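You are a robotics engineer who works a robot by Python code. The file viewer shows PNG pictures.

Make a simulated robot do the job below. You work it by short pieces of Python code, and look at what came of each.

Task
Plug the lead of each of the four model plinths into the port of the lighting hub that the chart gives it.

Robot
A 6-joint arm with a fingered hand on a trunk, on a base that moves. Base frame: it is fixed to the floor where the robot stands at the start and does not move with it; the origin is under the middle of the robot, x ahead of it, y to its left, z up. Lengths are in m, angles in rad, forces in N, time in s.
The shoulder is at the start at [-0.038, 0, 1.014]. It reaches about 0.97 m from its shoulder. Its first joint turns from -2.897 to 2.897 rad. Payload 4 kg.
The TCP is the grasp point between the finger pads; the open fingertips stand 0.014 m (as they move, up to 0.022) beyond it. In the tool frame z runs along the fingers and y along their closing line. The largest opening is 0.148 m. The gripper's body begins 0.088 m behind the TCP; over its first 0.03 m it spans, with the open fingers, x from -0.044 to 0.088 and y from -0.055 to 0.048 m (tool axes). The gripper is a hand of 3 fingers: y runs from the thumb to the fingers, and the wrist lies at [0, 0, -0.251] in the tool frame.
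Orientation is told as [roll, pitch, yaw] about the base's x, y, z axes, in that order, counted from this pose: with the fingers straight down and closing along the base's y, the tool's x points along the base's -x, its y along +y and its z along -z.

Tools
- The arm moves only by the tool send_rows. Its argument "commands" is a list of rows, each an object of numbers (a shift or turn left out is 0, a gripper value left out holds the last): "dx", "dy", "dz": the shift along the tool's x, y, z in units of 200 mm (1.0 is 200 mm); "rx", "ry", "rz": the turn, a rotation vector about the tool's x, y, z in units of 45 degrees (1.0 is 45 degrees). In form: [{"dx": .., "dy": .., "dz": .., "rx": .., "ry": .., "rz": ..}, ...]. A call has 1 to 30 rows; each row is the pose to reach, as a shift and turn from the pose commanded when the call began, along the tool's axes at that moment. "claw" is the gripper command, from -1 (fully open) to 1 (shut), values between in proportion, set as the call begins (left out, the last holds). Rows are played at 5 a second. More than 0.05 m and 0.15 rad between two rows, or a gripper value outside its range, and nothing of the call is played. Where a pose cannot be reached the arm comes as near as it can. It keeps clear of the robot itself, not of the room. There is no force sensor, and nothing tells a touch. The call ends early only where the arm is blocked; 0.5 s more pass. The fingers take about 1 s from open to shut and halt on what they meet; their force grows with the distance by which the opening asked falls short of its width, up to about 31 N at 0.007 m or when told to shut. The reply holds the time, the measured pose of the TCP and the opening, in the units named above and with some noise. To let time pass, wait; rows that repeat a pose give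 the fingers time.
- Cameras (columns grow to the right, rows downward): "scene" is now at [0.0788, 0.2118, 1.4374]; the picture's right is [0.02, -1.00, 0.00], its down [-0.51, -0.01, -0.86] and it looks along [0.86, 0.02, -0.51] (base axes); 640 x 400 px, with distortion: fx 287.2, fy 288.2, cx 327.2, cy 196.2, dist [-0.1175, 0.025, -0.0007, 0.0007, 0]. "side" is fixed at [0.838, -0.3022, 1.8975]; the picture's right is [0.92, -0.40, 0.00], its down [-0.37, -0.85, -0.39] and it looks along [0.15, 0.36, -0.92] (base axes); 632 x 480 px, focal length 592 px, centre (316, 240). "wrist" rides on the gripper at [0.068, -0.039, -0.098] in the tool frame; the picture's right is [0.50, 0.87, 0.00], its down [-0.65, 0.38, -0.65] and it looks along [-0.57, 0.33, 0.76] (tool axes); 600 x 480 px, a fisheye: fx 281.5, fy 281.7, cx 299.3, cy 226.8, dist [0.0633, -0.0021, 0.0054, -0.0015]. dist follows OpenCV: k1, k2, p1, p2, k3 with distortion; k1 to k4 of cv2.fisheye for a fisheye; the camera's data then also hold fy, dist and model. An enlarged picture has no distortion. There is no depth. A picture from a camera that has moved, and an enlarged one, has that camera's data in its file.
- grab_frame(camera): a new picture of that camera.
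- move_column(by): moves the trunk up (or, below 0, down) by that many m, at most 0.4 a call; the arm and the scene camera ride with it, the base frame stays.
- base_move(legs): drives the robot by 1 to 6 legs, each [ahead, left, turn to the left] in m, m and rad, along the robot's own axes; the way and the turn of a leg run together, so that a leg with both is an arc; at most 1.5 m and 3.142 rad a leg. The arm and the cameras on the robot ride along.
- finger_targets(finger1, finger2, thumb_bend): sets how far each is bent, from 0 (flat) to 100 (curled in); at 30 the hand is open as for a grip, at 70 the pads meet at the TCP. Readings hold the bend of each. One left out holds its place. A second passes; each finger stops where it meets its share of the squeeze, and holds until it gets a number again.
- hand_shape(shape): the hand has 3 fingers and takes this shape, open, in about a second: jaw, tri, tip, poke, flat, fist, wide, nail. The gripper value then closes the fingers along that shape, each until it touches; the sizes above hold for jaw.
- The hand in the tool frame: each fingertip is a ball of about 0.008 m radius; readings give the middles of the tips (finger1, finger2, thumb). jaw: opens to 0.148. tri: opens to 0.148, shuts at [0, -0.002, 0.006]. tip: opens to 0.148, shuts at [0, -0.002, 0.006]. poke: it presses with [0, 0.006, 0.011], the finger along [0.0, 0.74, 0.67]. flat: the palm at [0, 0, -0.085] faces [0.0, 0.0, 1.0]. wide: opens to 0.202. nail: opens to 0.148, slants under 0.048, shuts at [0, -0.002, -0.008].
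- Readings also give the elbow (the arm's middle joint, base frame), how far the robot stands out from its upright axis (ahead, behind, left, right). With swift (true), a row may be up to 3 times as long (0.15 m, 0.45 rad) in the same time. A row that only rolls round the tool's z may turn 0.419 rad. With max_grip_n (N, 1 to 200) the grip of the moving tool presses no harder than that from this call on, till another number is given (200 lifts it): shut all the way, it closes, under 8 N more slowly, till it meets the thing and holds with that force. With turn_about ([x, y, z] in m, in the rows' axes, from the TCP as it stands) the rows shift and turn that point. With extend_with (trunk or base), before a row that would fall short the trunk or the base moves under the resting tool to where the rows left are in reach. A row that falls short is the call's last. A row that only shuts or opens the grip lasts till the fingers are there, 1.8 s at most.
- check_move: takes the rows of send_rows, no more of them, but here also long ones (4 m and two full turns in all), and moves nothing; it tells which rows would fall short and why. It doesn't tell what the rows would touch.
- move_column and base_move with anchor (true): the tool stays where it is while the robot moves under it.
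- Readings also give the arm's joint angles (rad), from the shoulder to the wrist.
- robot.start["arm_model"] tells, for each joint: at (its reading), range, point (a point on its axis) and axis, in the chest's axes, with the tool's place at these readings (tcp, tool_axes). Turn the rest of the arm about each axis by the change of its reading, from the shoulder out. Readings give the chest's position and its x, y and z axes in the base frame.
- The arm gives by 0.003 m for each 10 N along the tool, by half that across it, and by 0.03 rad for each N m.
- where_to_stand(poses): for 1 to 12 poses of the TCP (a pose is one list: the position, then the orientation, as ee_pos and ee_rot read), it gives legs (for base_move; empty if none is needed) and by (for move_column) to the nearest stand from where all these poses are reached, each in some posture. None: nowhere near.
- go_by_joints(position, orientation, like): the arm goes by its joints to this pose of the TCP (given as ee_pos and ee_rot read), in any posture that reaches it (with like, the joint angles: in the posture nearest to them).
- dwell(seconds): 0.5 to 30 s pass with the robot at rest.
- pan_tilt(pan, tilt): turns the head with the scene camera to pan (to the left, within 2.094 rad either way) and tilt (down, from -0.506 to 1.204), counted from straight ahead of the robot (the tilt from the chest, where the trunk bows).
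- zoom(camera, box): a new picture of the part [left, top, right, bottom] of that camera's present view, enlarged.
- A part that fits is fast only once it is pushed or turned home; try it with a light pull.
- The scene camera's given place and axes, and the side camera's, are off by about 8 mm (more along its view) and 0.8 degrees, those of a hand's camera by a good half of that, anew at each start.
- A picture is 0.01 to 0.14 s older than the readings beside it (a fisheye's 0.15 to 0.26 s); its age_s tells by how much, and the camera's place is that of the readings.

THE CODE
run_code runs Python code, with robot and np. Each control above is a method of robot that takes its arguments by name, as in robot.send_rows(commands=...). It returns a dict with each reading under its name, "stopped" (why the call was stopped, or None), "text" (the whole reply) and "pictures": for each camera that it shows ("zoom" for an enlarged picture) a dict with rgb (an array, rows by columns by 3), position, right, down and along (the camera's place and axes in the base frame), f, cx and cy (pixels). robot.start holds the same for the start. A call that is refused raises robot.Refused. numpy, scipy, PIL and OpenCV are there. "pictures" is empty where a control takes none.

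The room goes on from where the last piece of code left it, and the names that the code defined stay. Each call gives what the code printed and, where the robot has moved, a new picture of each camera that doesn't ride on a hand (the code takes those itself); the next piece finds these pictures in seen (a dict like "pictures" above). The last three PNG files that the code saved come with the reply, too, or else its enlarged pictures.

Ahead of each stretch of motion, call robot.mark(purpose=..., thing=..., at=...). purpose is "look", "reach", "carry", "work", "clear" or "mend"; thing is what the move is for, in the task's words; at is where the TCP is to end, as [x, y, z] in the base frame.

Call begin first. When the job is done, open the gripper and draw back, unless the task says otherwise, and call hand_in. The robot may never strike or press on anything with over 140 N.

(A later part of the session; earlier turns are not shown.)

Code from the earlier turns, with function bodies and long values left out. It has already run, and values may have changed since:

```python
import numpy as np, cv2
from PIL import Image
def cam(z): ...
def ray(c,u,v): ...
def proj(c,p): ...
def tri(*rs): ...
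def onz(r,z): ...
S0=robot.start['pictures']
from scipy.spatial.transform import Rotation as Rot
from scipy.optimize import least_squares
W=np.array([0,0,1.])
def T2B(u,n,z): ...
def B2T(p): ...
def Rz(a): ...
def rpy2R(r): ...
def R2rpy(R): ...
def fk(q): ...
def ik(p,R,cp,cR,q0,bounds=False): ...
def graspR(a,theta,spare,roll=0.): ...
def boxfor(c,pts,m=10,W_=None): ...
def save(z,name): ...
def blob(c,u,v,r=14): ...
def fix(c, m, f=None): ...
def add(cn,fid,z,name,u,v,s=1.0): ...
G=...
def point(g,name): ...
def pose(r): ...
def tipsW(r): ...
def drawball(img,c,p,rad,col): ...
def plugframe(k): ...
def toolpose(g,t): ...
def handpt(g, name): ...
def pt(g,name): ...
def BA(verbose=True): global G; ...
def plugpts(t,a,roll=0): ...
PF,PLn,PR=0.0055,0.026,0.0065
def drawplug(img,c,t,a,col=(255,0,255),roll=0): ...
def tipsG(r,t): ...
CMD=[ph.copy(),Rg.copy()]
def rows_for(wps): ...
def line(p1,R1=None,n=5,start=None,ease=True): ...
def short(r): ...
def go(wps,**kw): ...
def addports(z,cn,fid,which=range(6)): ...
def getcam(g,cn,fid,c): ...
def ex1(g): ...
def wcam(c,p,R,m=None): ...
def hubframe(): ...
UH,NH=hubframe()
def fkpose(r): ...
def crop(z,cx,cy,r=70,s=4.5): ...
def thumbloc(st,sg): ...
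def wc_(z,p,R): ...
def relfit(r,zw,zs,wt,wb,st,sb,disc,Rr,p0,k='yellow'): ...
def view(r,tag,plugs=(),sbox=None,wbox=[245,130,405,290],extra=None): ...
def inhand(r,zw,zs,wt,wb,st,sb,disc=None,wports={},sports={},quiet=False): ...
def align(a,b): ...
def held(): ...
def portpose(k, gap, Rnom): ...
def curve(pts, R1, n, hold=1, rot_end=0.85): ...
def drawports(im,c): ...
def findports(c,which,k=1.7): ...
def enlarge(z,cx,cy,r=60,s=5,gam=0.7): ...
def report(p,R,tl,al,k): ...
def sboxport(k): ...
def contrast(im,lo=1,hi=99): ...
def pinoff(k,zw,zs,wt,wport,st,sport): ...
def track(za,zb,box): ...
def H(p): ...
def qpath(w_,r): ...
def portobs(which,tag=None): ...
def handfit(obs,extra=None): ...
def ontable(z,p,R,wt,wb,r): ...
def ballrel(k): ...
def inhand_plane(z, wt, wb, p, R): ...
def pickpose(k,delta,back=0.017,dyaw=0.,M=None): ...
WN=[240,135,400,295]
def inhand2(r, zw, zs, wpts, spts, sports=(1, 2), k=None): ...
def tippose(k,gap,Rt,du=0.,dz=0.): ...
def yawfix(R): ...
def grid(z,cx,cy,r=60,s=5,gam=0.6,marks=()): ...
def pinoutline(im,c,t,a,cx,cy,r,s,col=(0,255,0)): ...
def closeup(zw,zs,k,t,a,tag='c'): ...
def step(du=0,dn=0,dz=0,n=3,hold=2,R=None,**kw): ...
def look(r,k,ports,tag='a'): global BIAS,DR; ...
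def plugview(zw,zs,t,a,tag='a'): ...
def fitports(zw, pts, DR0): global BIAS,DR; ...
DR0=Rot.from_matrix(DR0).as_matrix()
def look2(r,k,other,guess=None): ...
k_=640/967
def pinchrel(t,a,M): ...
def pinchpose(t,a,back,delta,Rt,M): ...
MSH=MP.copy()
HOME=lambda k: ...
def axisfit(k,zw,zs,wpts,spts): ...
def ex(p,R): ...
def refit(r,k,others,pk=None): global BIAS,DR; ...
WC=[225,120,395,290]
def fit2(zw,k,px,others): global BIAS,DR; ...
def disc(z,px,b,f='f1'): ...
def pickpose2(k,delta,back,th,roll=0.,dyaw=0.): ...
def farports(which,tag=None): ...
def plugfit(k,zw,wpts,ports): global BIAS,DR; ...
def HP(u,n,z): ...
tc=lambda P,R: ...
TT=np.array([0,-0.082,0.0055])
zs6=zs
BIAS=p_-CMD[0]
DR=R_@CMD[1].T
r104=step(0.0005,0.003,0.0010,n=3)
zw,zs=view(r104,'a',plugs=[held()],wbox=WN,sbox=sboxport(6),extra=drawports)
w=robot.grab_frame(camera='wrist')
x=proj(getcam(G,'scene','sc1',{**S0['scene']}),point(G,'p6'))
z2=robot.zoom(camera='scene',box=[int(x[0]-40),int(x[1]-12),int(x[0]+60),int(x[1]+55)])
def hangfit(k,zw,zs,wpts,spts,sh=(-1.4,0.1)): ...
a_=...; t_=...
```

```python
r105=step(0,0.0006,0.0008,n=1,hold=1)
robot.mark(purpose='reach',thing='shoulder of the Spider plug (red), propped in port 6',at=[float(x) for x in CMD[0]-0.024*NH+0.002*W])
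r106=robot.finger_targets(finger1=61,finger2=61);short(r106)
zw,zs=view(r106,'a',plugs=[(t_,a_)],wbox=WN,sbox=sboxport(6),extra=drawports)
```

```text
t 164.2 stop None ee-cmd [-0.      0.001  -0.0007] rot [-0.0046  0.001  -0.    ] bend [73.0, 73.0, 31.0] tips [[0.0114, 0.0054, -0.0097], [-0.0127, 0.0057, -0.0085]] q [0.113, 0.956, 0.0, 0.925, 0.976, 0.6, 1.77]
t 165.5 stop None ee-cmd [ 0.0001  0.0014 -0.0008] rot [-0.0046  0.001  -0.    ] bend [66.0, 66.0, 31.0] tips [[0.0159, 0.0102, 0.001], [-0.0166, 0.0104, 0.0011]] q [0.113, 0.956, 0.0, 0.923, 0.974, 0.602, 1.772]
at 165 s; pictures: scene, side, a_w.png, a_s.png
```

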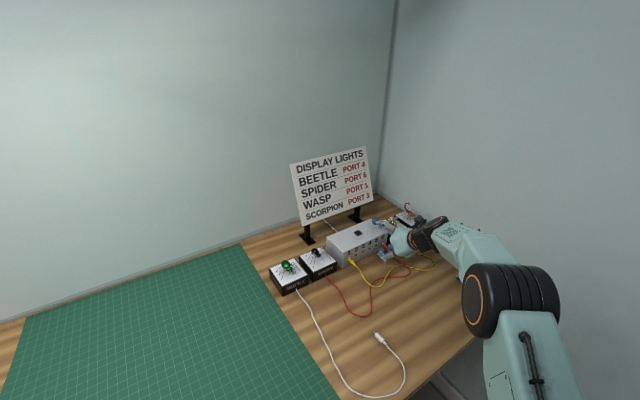

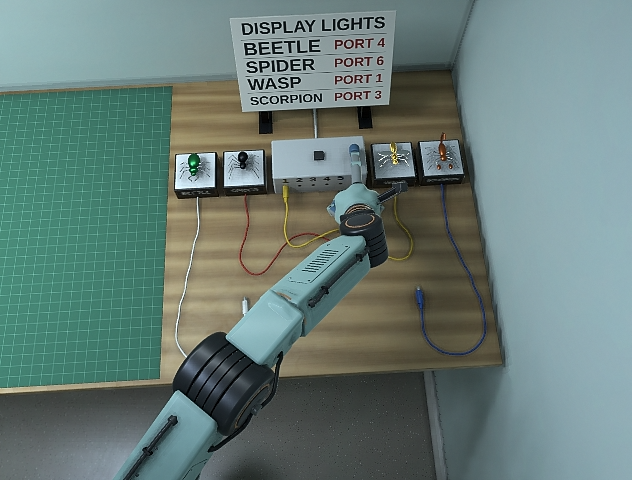

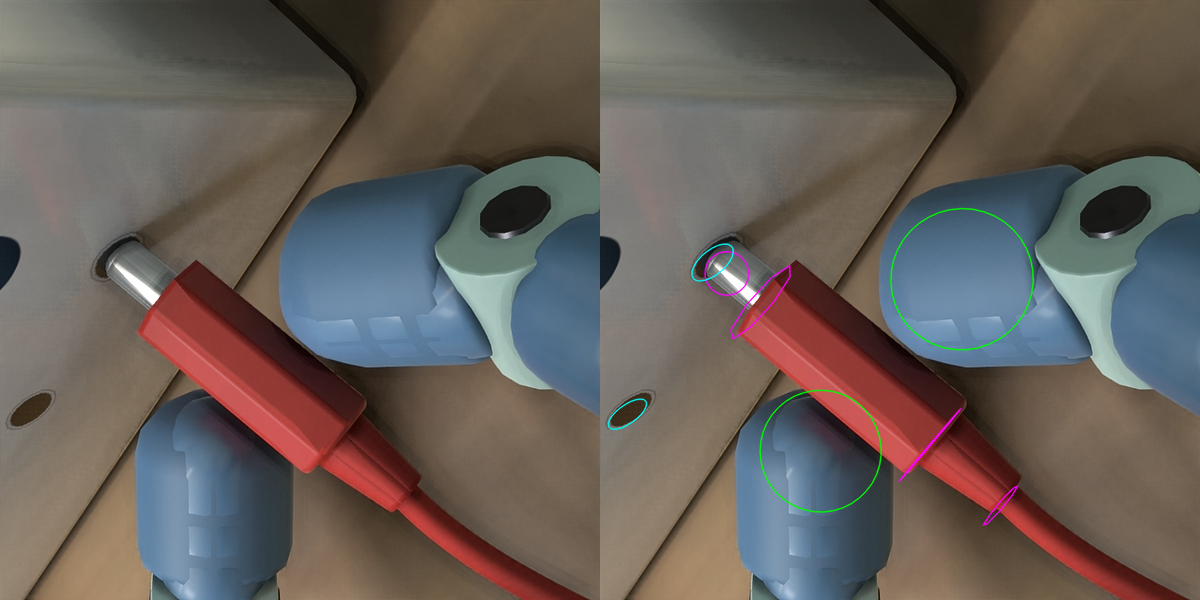

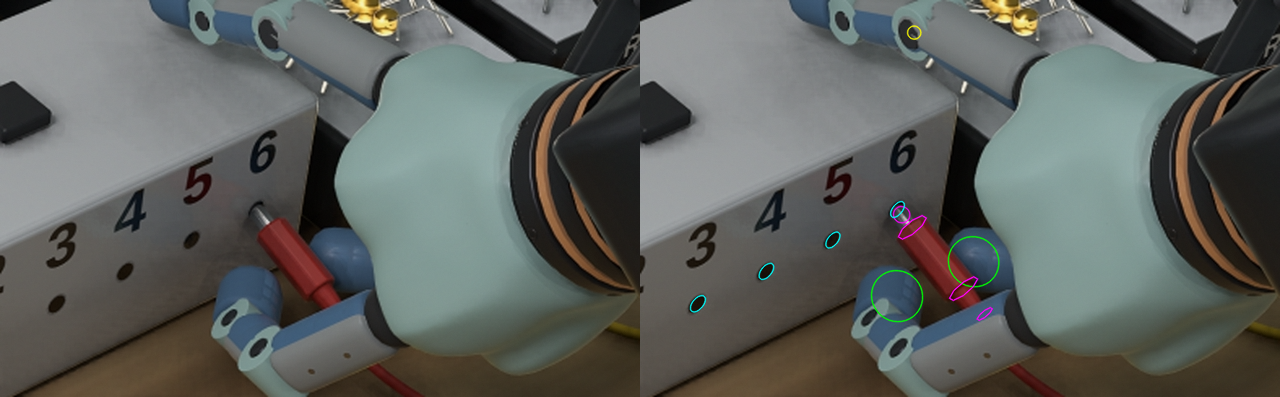

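```python
zw,zs=view(r106,'a',plugs=[(t_,a_)],wbox=WN,sbox=sboxport(6),extra=drawports)
cw=wc_(zw,CMD[0]+BIAS,DR@CMD[1]);p5=blob(cw,30,410,r=28)
fit2(zw,6,(118,256.5),[5])
t_,a_=hangfit(6,zw,zs,{-0.0013:(124,259),0.0055:(167,296),0.0315:(338,437),0.042:(409,494)},{-0.0013:(255.5,210),0.0315:(319,290)})
plugview(zw,zs,t_,a_);pinchrel(t_,a_,MSH)
Rt=Rz(0.0)@DR@CMD[1];print('tool x',Rt[:,0]@np.c_[UH,NH,W])
pp,Rp=pinchpose(t_,a_,0.033,0.0006,graspR(NH,np.radians(47),'thumb'),MSH);print((pp-CMD[0])@np.c_[UH,NH,W],H(pp+BIAS+DR@Rp@TT))
```

```text
hand shift (u,n,z) [-0.0012  0.0003 -0.    ] +- [0.0004 0.0006 0.0006] rot [-0.0002 -0.0006  0.0008] res [ 0.4  0.2 -0.5 -0.2]
bias [-0.0006  0.0014 -0.0023]
tip depth 0.0005 yaw -1.0 pitch 18.3 off [ 0.     -0.0002] res [-0.4  0.3 -0.2 -0.3 -0.2 -0.5 -0.1  0.3  0.9  0.8  0.3  0.4  0.1 -0.4]
pinch: right -0.0012 fwd -0.0098 up -0.0082
tool x [ 0.9992 -0.0391 -0.0025]
[ 0.0007 -0.0248  0.0011] [0.0694 0.0207 0.8848]
at 165 s; pictures: a_w.png, a_s.png, a_v.png
```

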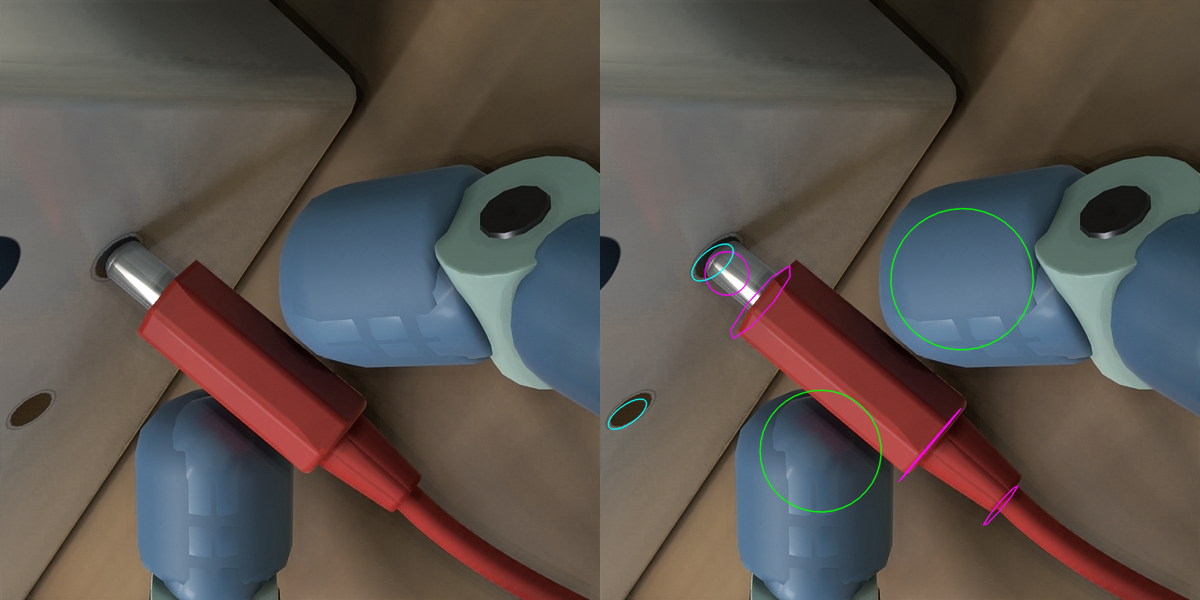

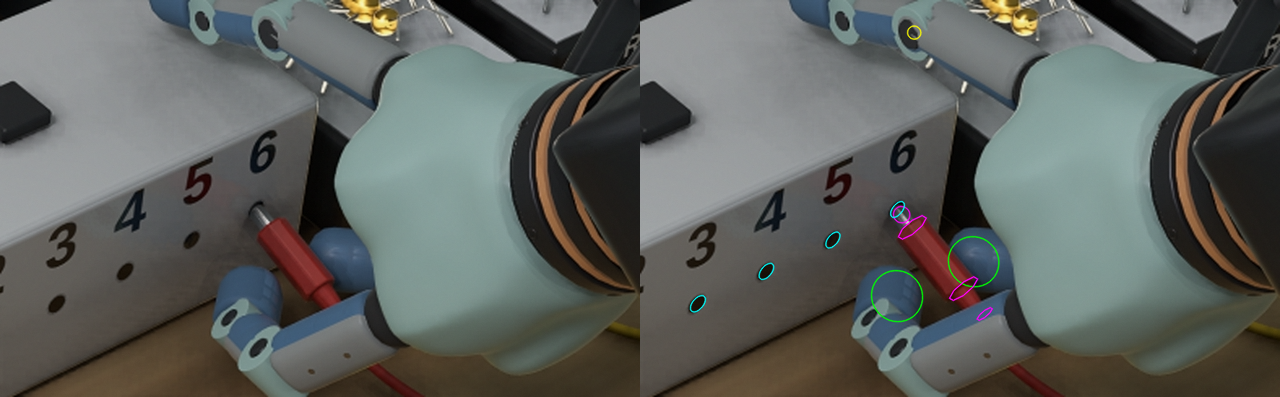

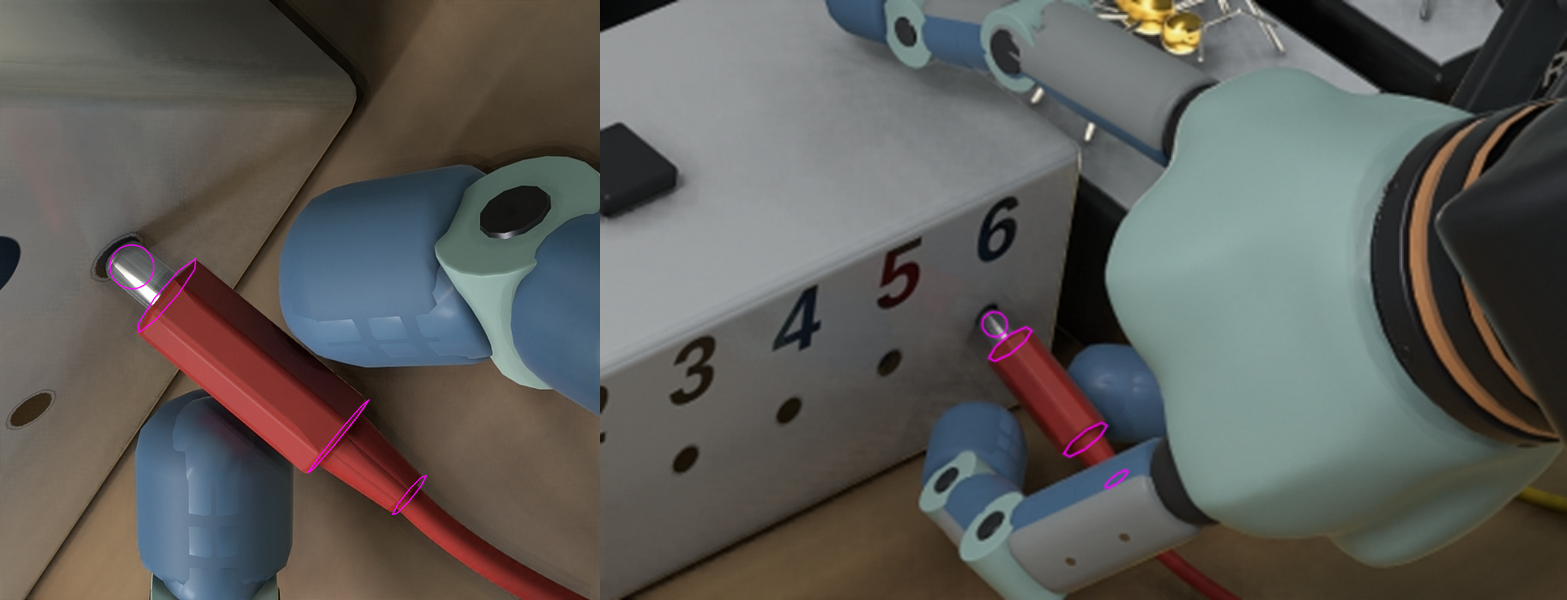

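```python
w_=[tuple(CMD)]+line(pp,Rp,5);r107=go(w_+[w_[-1]]*2);print(r107['fingertips'])
DR=DR0.copy();ob=portobs([4,5],'a');p_,R_=handfit(ob);BIAS=p_-CMD[0];DR=R_@CMD[1].T
zw,zs=view(r107,'a',plugs=[(t_,a_)],wbox=WC,sbox=sboxport(6),extra=drawports)
pinchrel(t_,a_,MSH)
```

```text
t 167.2 stop None ee-cmd [-0.0007  0.0011  0.0004] rot [ 0.0025 -0.0025 -0.0031] bend [61.0, 61.0, 30.0] tips [[0.0219, 0.0117, 0.0056], [-0.0214, 0.013, 0.0056]] q [0.145, 0.908, 0.0, 1.025, 1.058, 0.623, 1.637]
[[0.0219, 0.0117, 0.0056], [-0.0214, 0.013, 0.0056], [-0.0002, -0.0861, 0.0054]]
hand shift (u,n,z) [0.     0.0008 0.0001] +- [0.0006 0.0009 0.0007] rot [ 0.0001  0.0002 -0.0003] res [-0.1 -0.1  0.1  0.1]
pinch: right 0.0000 fwd -0.0322 up 0.0004
at 167 s; pictures: scene, side, a_p.png, a_w.png, a_s.png
```

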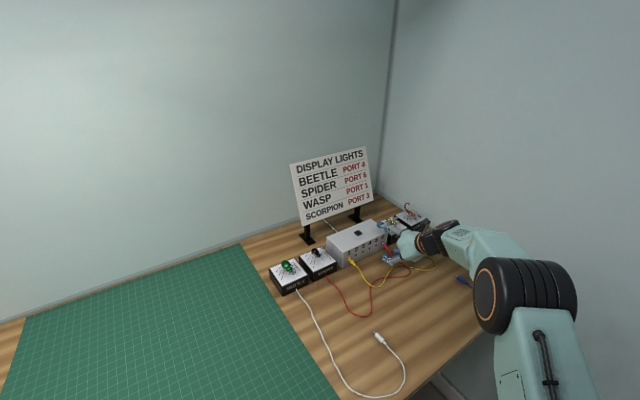

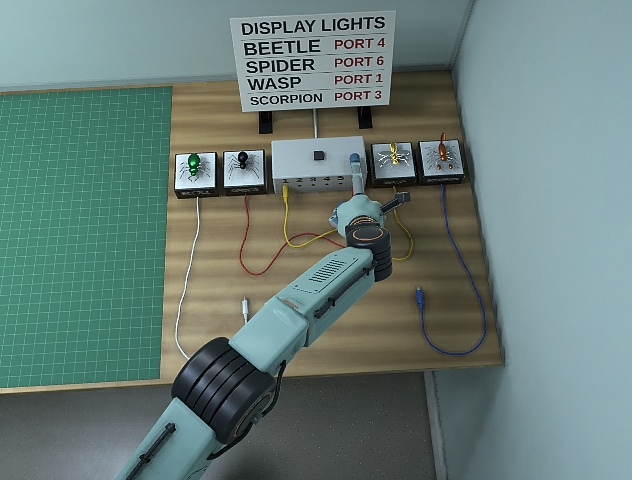

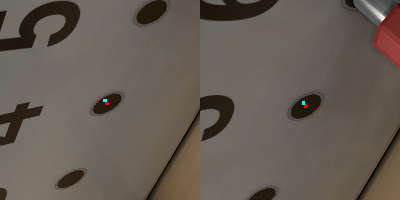

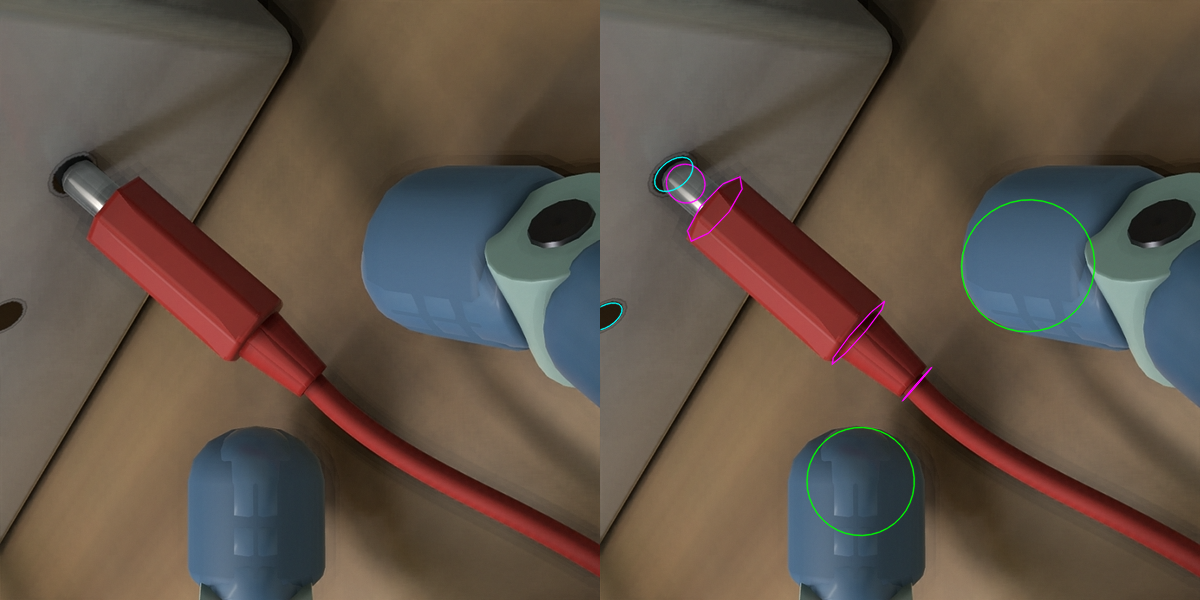

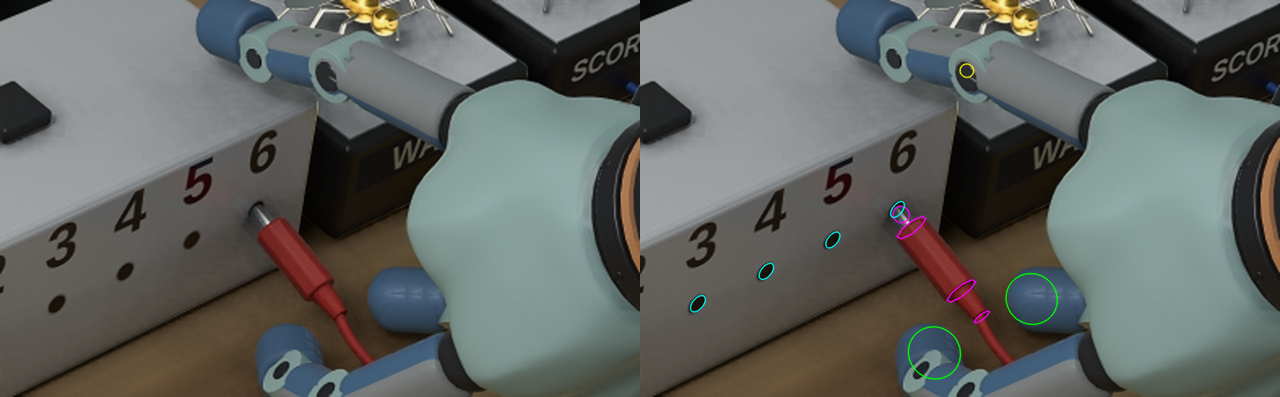

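```python
r108=robot.finger_targets(finger1=70,finger2=70);short(r108)
DR=DR0.copy();ob=portobs([4,5]);p_,R_=handfit(ob);BIAS=p_-CMD[0];DR=R_@CMD[1].T
zw,zs=view(r108,'a',plugs=[(t_,a_)],wbox=WC,sbox=sboxport(6),extra=drawports)
for t in r108['fingertips'][:2]: pinchrel(t_,a_,np.array(t))
```

```text
t 168.5 stop None ee-cmd [-0.0001  0.0004 -0.0004] rot [ 0.0025 -0.0025 -0.0031] bend [69.0, 68.0, 30.0] tips [[0.0092, 0.0047, 0.006], [-0.0088, 0.0044, 0.007]] q [0.145, 0.906, 0.0, 1.026, 1.058, 0.623, 1.635]
hand shift (u,n,z) [ 0.0002 -0.0002 -0.    ] +- [0.0006 0.0009 0.0007] rot [ 0.0001  0.0003 -0.0003] res [-0.2 -0.1  0.2  0.1]
pinch: right 0.0094 fwd -0.0315 up 0.0008
pinch: right -0.0086 fwd -0.0311 up 0.0002
at 168 s; pictures: scene, side, a_w.png, a_s.png
```

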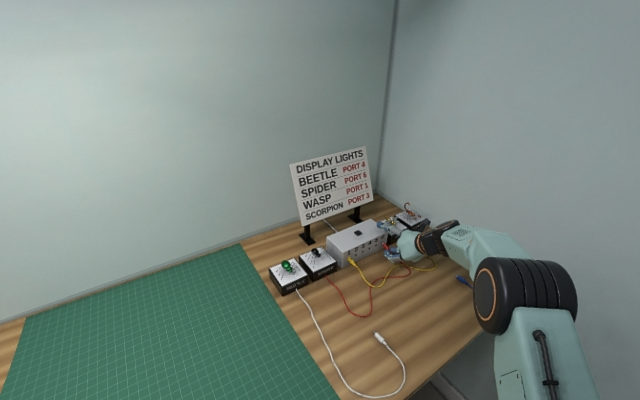

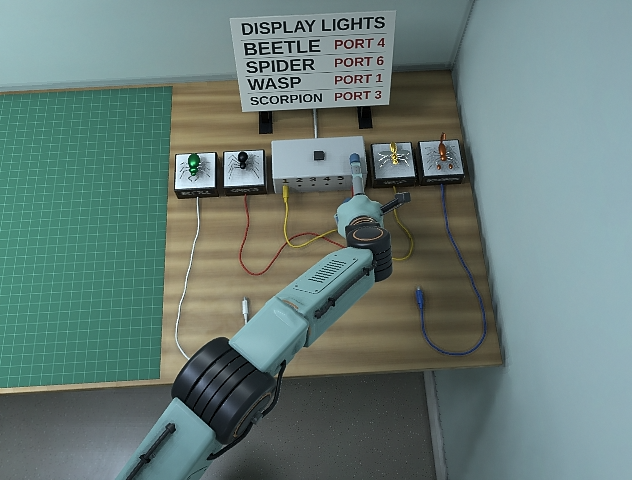

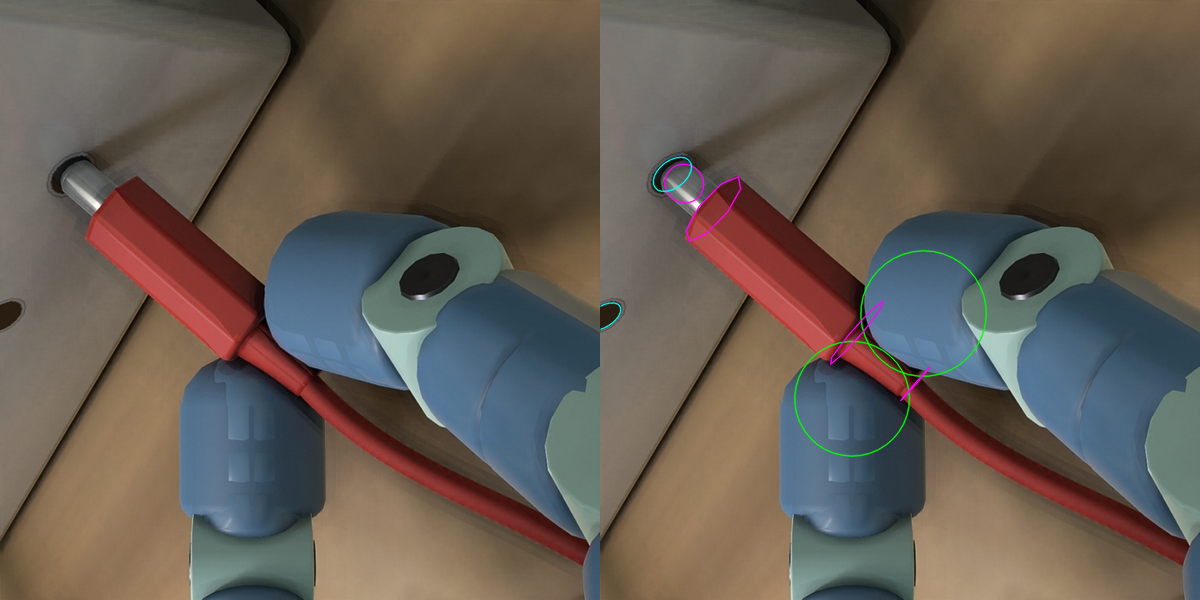

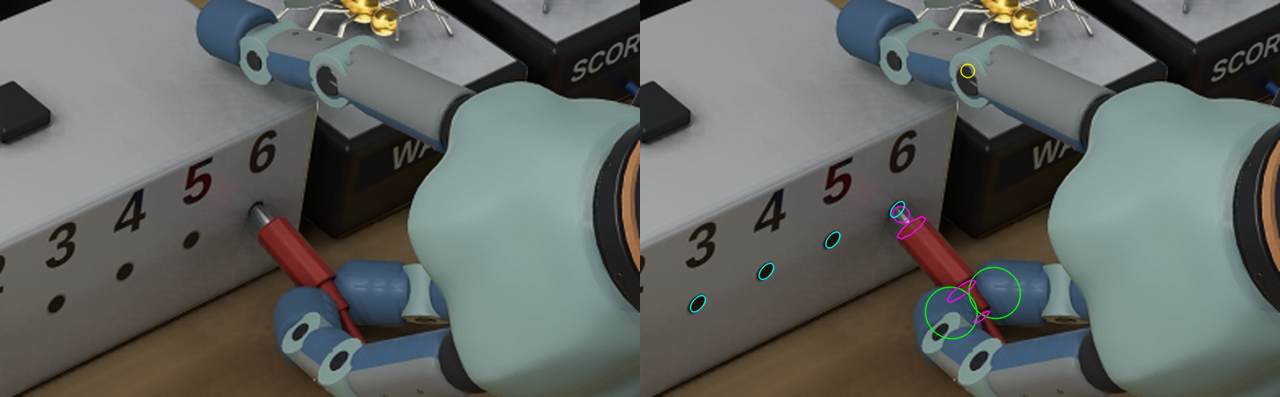

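```python
t_,a_=hangfit(6,zw,zs,{-0.0013:(77,176),0.0055:(112,210),0.0315:(252,330),0.042:(311,385)},{-0.0013:(255.5,210),0.0315:(321,286),0.042:(341,311)})
M=np.mean(r108['fingertips'][:2],0);pinchrel(t_,a_,M)
def levelpath(k,t,a,M,Rt,pre=0.0025,n=7,dz=0.0):
    # swing the pinch about the plug's nose till the plug lies on the port's axis
    R0=DR@CMD[1];p0=CMD[0]+BIAS;piv=t+0.0013*a;v0=p0+R0@M-piv
    rv=Rot.from_matrix(align(a,NH)).as_rotvec();rh=Rot.from_matrix(Rt@R0.T).as_rotvec();out=[]
    P=point(G,f'p{k}');off=(P+0.0003*NH)-piv
    for i in range(1,n+1):
        s=i/n;s=0.5*s+0.5*(3*s*s-2*s**3);R=Rot.from_rotvec(rh*s).as_matrix()@R0
        c=piv+off*s+Rot.from_rotvec(rv*s).as_matrix()@v0+pre*min(1,3*i/n)*NH+dz*s*W
        out.append((c-R@M-BIAS,DR.T@R))
    return out
w_=levelpath(6,t_,a_,M,graspR(NH,np.radians(39),'thumb'))
for p,R in w_: print(H(p+BIAS+DR@R@M)-[0.07,0,0.8328],H(p+BIAS+DR@R@TT))
qpath(w_[::3],r108)
```

```text
tip depth 0.0008 yaw -0.0 pitch 15.9 off [-0.0001 -0.0003] res [-0.7  0.1 -0.4 -1.1 -0.1  1.  -0.2 -0.5  0.3  0.5  0.2  0.7  1.1  0.7
 -0.2 -0.7]
pinch: right -0.0002 fwd -0.0316 up -0.0011
[-0.0002 -0.0361 -0.0109] [0.0697 0.023  0.8851]
[-0.0002 -0.0354 -0.0094] [0.0697 0.0251 0.8854]
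[-0.0002 -0.0353 -0.0075] [0.0697 0.0266 0.8858]
[-0.0002 -0.0355 -0.0056] [0.0697 0.0279 0.8862]
[-0.0001 -0.0356 -0.0037] [0.0697 0.0291 0.8865]
[-0.0001 -0.0356 -0.0022] [0.0697 0.0303 0.8868]
[-0.0001 -0.0356 -0.0011] [0.0697 0.0311 0.887 ]
[0.14 0.91 1.   1.01 0.64 1.68] 0.0 pinch [ 0.0696 -0.0498  0.8286] thumb [0.0697 0.023  0.8851]
[0.13 0.92 0.93 0.83 0.68 1.86] 0.0 pinch [ 0.0696 -0.0487  0.8348] thumb [0.0697 0.0279 0.8862]
[0.12 0.94 0.85 0.69 0.74 2.  ] 0.0 pinch [ 0.0697 -0.0483  0.8401] thumb [0.0697 0.0311 0.887 ]
at 168 s; pictures: none, as the robot has not moved
```

```python
robot.mark(purpose='work',thing='plug of the Spider lead (red), pushed home in port 6',at=[float(x) for x in w_[-1][0]+0.011*NH])
w_=levelpath(6,t_,a_,M,graspR(NH,np.radians(39),'thumb'),pre=0.003)
r109=go(w_+[w_[-1]]*2)
DR=DR0.copy();ob=portobs([4,5]);p_,R_=handfit(ob);BIAS=p_-CMD[0];DR=R_@CMD[1].T
zw,zs=view(r109,'a',plugs=[(point(G,'p6')-0.001*NH,NH)],wbox=WC,sbox=sboxport(6),extra=drawports)
for t in r109['fingertips'][:2]: pinchrel(point(G,'p6')-0.001*NH,NH,np.array(t))
print('bias',BIAS@np.c_[UH,NH,W],'hub',track(zs6,zs,(20,220,150,330)))
```

```text
t 170.4 stop None ee-cmd [ 0.0008 -0.0014  0.0005] rot [-0.0018  0.0012  0.0008] bend [68.0, 69.0, 30.0] tips [[0.0098, 0.0032, 0.0073], [-0.0082, 0.0048, 0.007]] q [0.12, 0.937, 0.0, 0.852, 0.691, 0.74, 2.0]
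hand shift (u,n,z) [ 0.0006 -0.0025  0.    ] +- [0.0006 0.0008 0.0009] rot [-0.0001 -0.0002  0.0007] res [ 0.2  0.3 -0.2 -0.3]
pinch: right 0.0101 fwd -0.0295 up -0.0008
pinch: right -0.0079 fwd -0.0309 up -0.0016
bias [ 0.0003 -0.0005 -0.0022] hub [-0.7176  0.212 ]
at 170 s; pictures: scene, side, a_w.png, a_s.png
```

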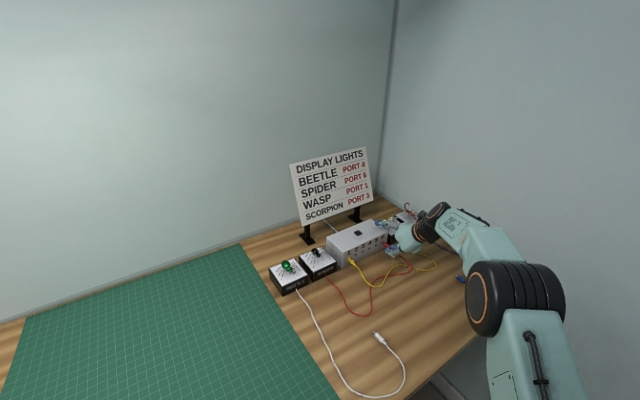

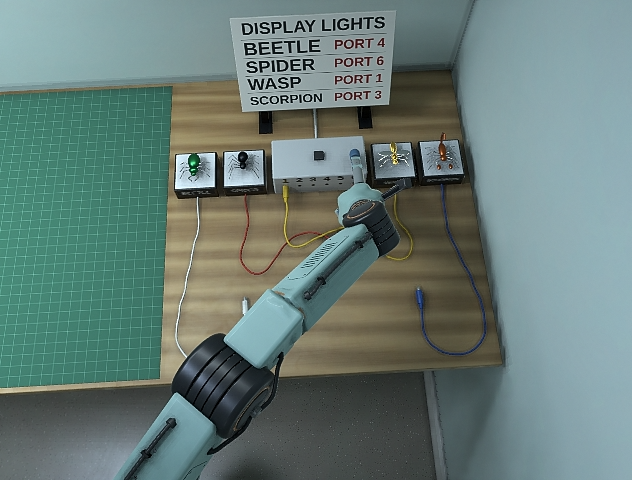

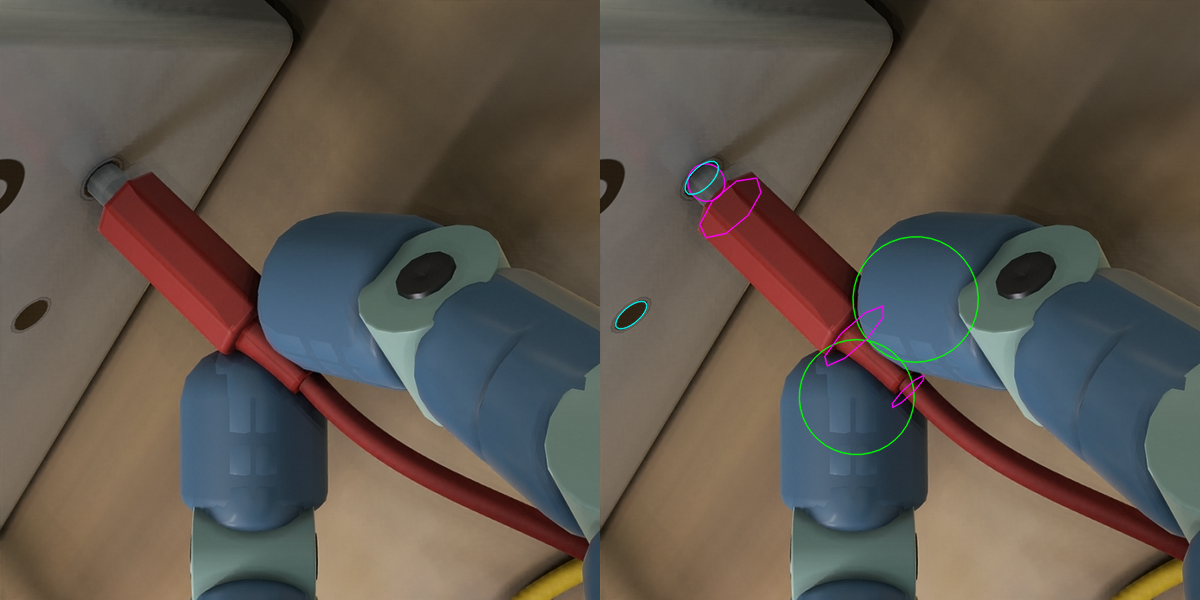

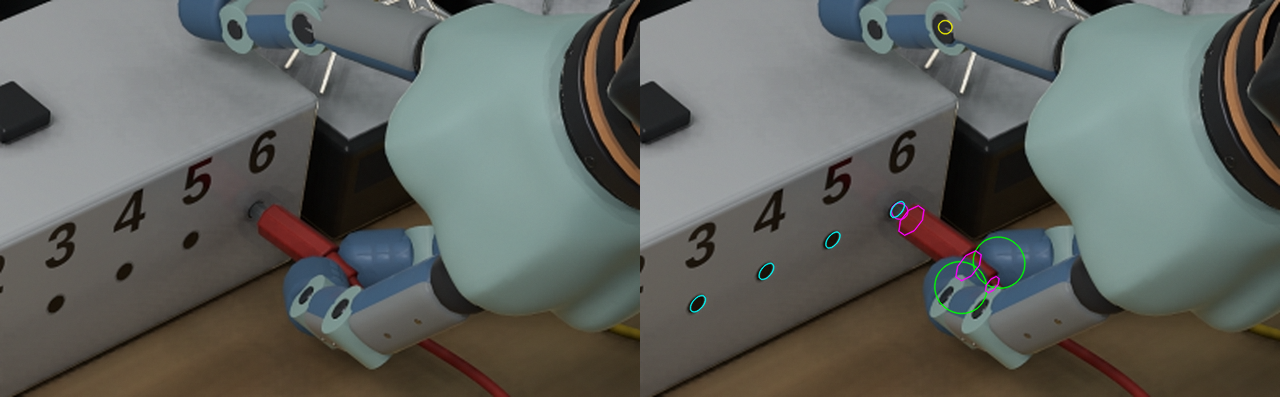

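```python
t_,a_=hangfit(6,zw,zs,{0.0055:(127,203),0.0315:(250,327),0.042:(307,381)},{0.0055:(269,218),0.042:(352,278)},sh=(-2.1,0.3))
plugview(zw,zs,t_,a_)
c_=t_-(PF+0.031)*a_;print('axis point at pinch',H(c_)-[0.07,0,0.8328])
```

```text
tip depth 0.0022 yaw 2.2 pitch -1.5 off [0.0001 0.0001] res [-0.  -0.   0.7 -0.  -0.6  0.  -0.6  0.1  0.3  0.1  0.2  0.3]
axis point at pinch [ 0.0015 -0.0368  0.0011]
at 170 s; pictures: a_v.png
```

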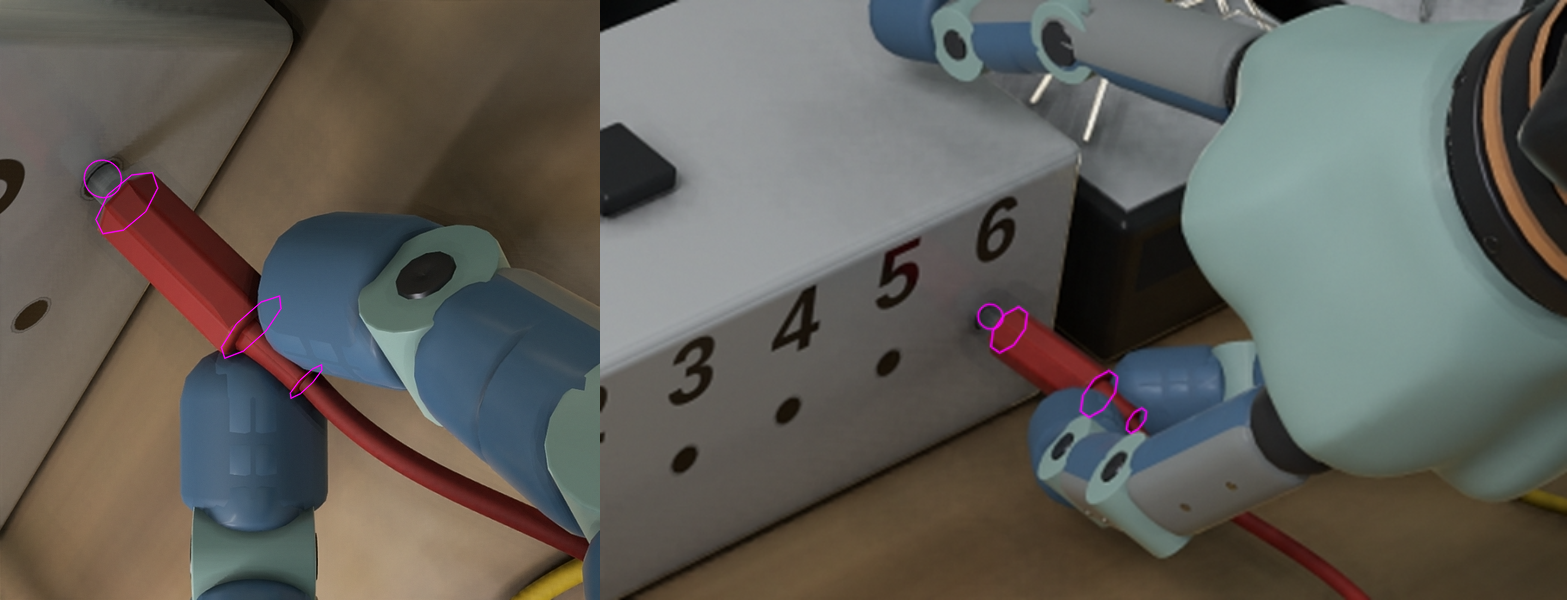

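```python
p1=CMD[0]-0.0012*UH-0.0006*W+0.002*NH;p2=p1+0.0045*NH
w_=line(p1,n=2,ease=False);w_+=line(p2,n=2,start=w_[-1],ease=False);w_+=[w_[-1]]*2
r110=go(w_)
DR=DR0.copy();ob=portobs([4,5]);p_,R_=handfit(ob);BIAS=p_-CMD[0];DR=R_@CMD[1].T
zw,zs=view(r110,'a',plugs=[HOME(6)],wbox=WC,sbox=sboxport(6),extra=drawports)
for t in r110['fingertips'][:2]: pinchrel(*HOME(6),np.array(t))
print('bias',BIAS@np.c_[UH,NH,W],'hub',track(zs6,zs,(20,220,150,330)))
```

```text
t 171.8 stop None ee-cmd [-0.0004 -0.0029  0.0007] rot [-0.0031  0.0006  0.0008] bend [67.0, 68.0, 30.0] tips [[0.0082, 0.0075, 0.0068], [-0.008, 0.0072, 0.0068]] q [0.115, 0.955, 0.0, 0.815, 0.67, 0.752, 2.028]
hand shift (u,n,z) [ 0.0009 -0.0015  0.0002] +- [0.0006 0.0008 0.0009] rot [-0.     -0.      0.0004] res [ 0.1  0.2 -0.1 -0.2]
pinch: right 0.0081 fwd -0.0347 up -0.0036
pinch: right -0.0081 fwd -0.0344 up -0.0034
bias [ 0.0011 -0.002  -0.0021] hub [-1.978   0.1115]
at 172 s; pictures: scene, side, a_w.png, a_s.png
```

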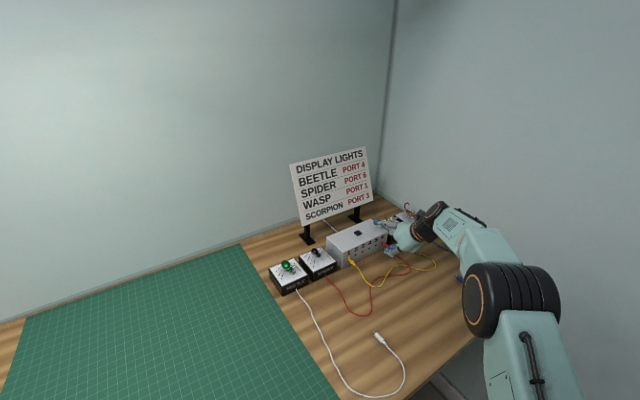

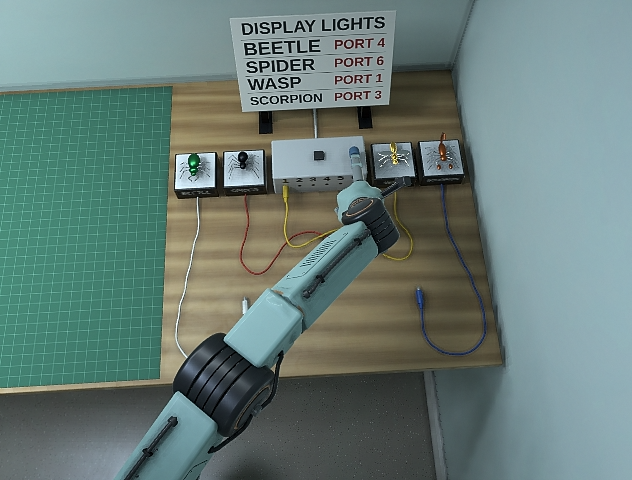

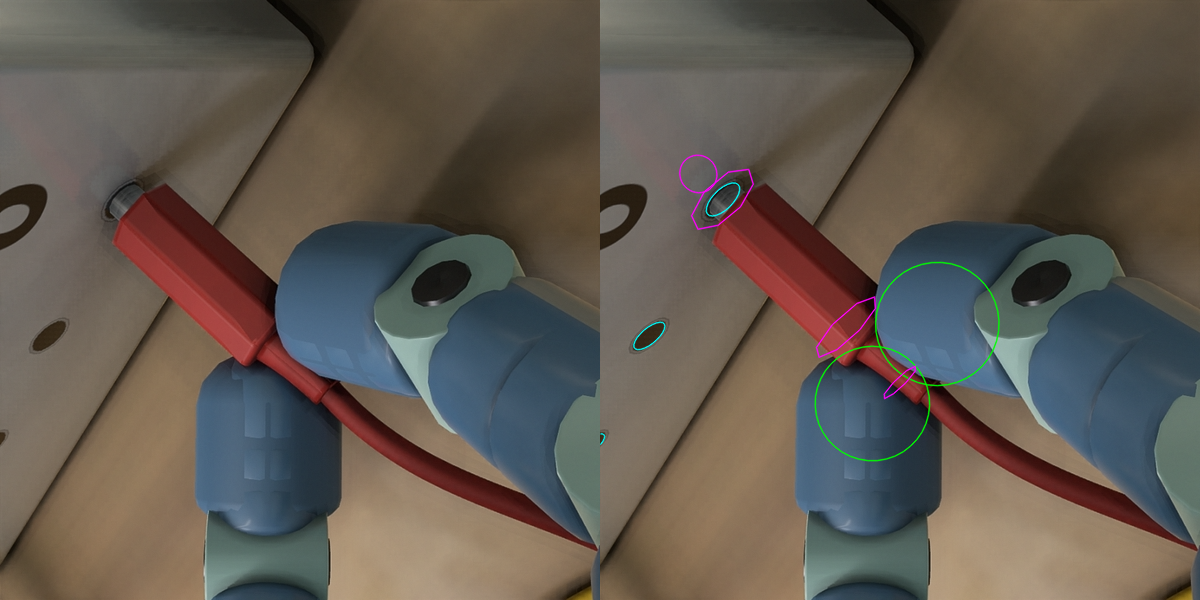

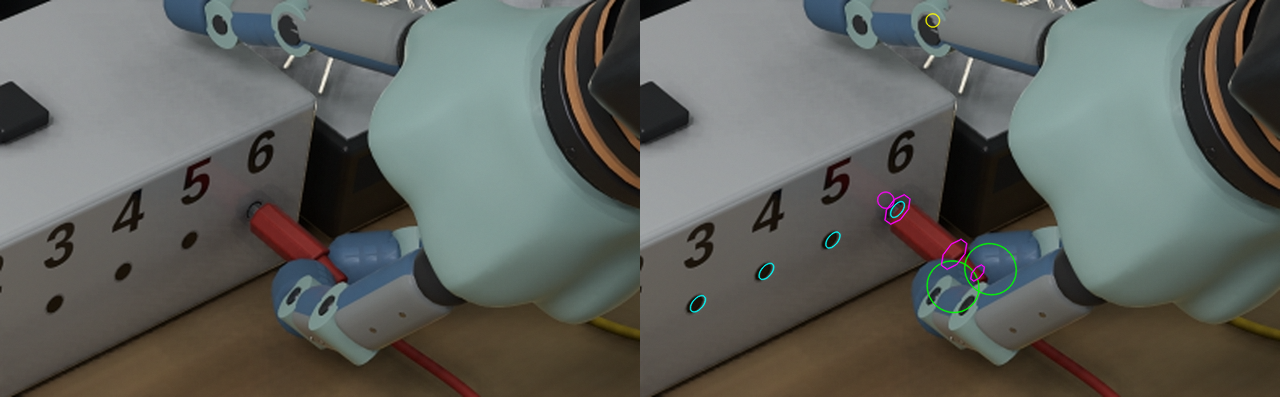

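```python
p1=CMD[0]+0.0018*W+0.002*NH-0.0002*UH;p2=p1+0.0045*NH+0.0003*W
w_=line(p1,n=1,ease=False);w_+=line(p2,n=3,start=w_[-1],ease=False);w_+=[w_[-1]]*2
r111=go(w_)
DR=DR0.copy();ob=portobs([4,5]);p_,R_=handfit(ob);BIAS=p_-CMD[0];DR=R_@CMD[1].T
zw,zs=view(r111,'a',plugs=[HOME(6)],wbox=WC,sbox=sboxport(6),extra=drawports)
for t in r111['fingertips'][:2]: pinchrel(*HOME(6),np.array(t))
print('bias',BIAS@np.c_[UH,NH,W],'hub',track(zs6,zs,(20,220,150,330)))
zh=robot.zoom(camera='side',box=[160,120,290,210]);save(zh,'lit.png')
```

```text
t 173.1 stop None ee-cmd [-0.0003 -0.0035  0.0016] rot [-0.0062  0.0038  0.0018] bend [67.0, 68.0, 30.0] tips [[0.0089, 0.0082, 0.0063], [-0.0089, 0.0084, 0.0071]] q [0.11, 0.974, 0.0, 0.768, 0.646, 0.773, 2.061]
hand shift (u,n,z) [ 0.0001 -0.0015  0.0006] +- [0.0007 0.0007 0.0009] rot [-0.     -0.      0.0004] res [ 0.1  0.2 -0.1 -0.2]
pinch: right 0.0087 fwd -0.0305 up -0.0009
pinch: right -0.0091 fwd -0.0301 up -0.0017
bias [ 0.0012 -0.0034 -0.0015] hub [-2.364   0.0061]
at 173 s; pictures: scene, side, a_w.png, a_s.png, lit.png
```

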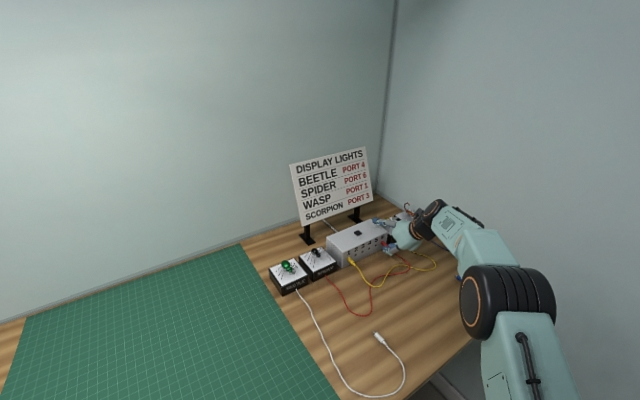

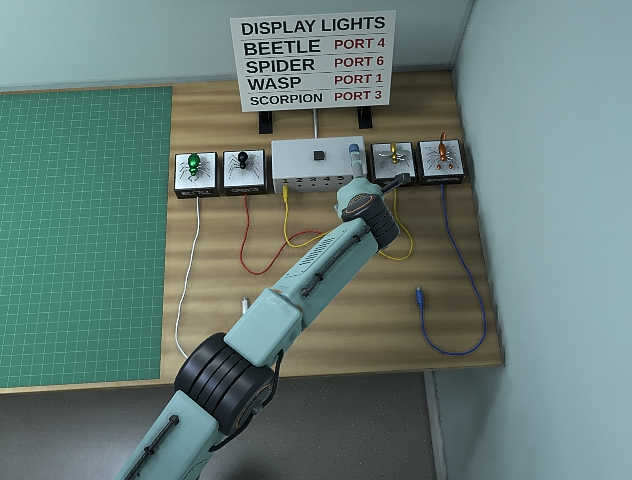

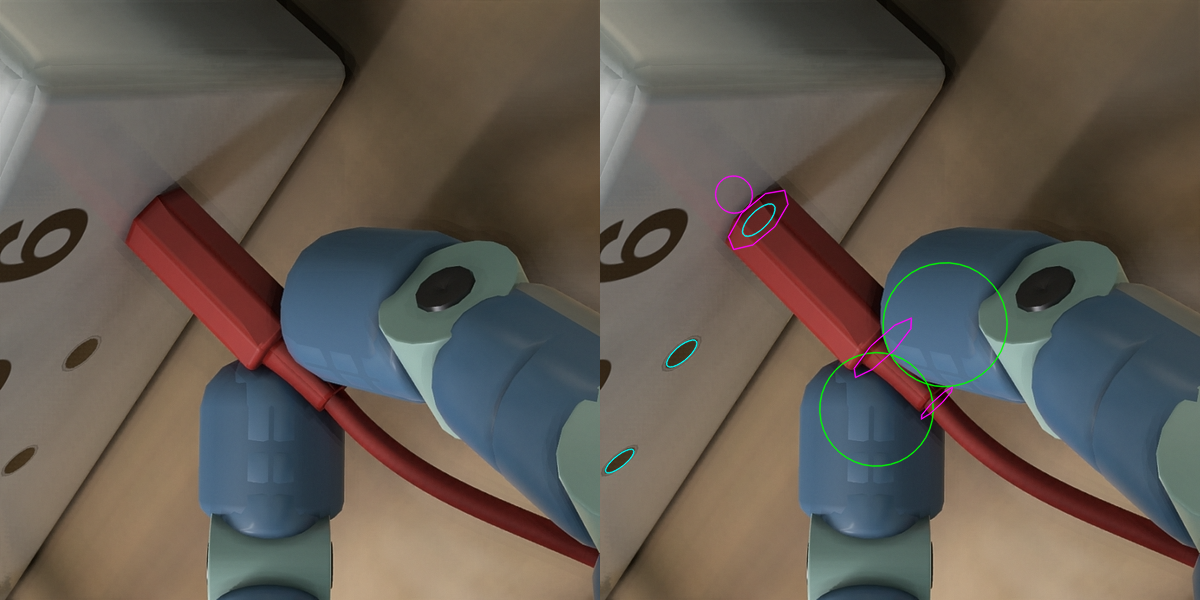

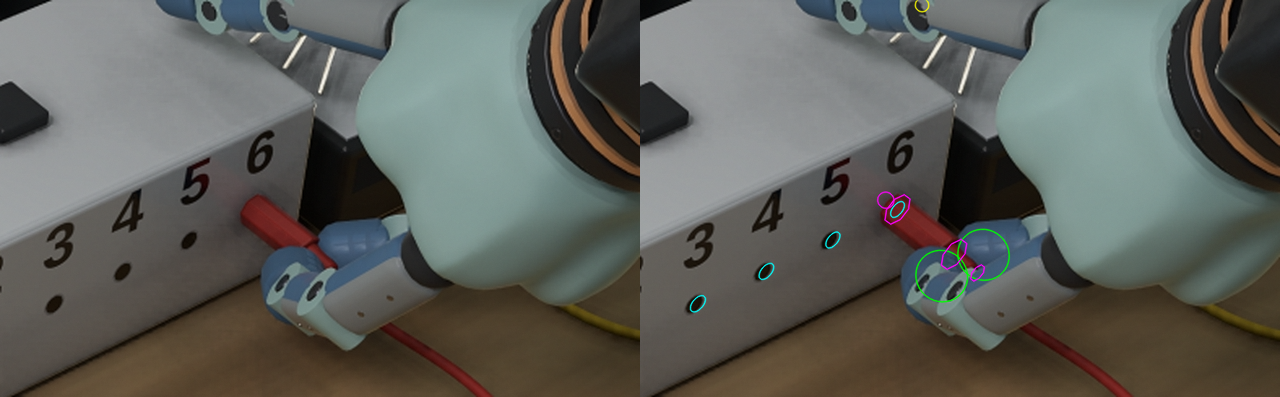

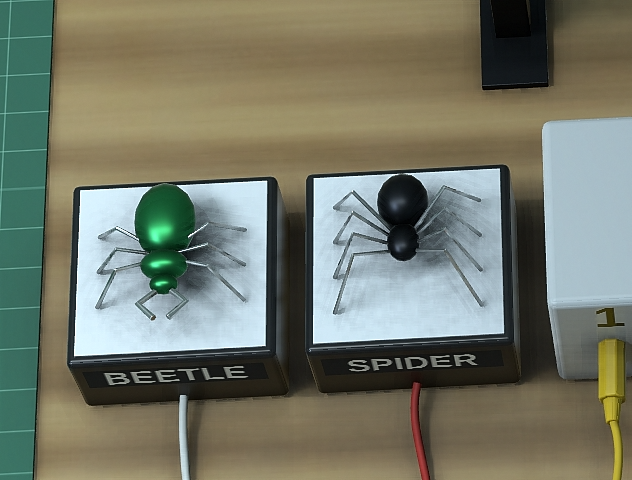

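```python
zq=robot.zoom(camera='wrist',box=[245,160,305,220]);save(zq,'q.png')
zh=robot.zoom(camera='side',box=[360,120,480,210]);
x=proj(getcam(G,'scene','sc1',{**S0['scene']}),HP(-0.145,0.04,0.85))
z3=robot.zoom(camera='scene',box=[int(x[0]-45),int(x[1]-25),int(x[0]+30),int(x[1]+30)])
Image.fromarray(np.hstack([cam(zh)['rgb'],cv2.resize(cam(z3)['rgb'],(655,480))])).save('lit.png')
```

```text
at 173 s; pictures: q.png, lit.png
```

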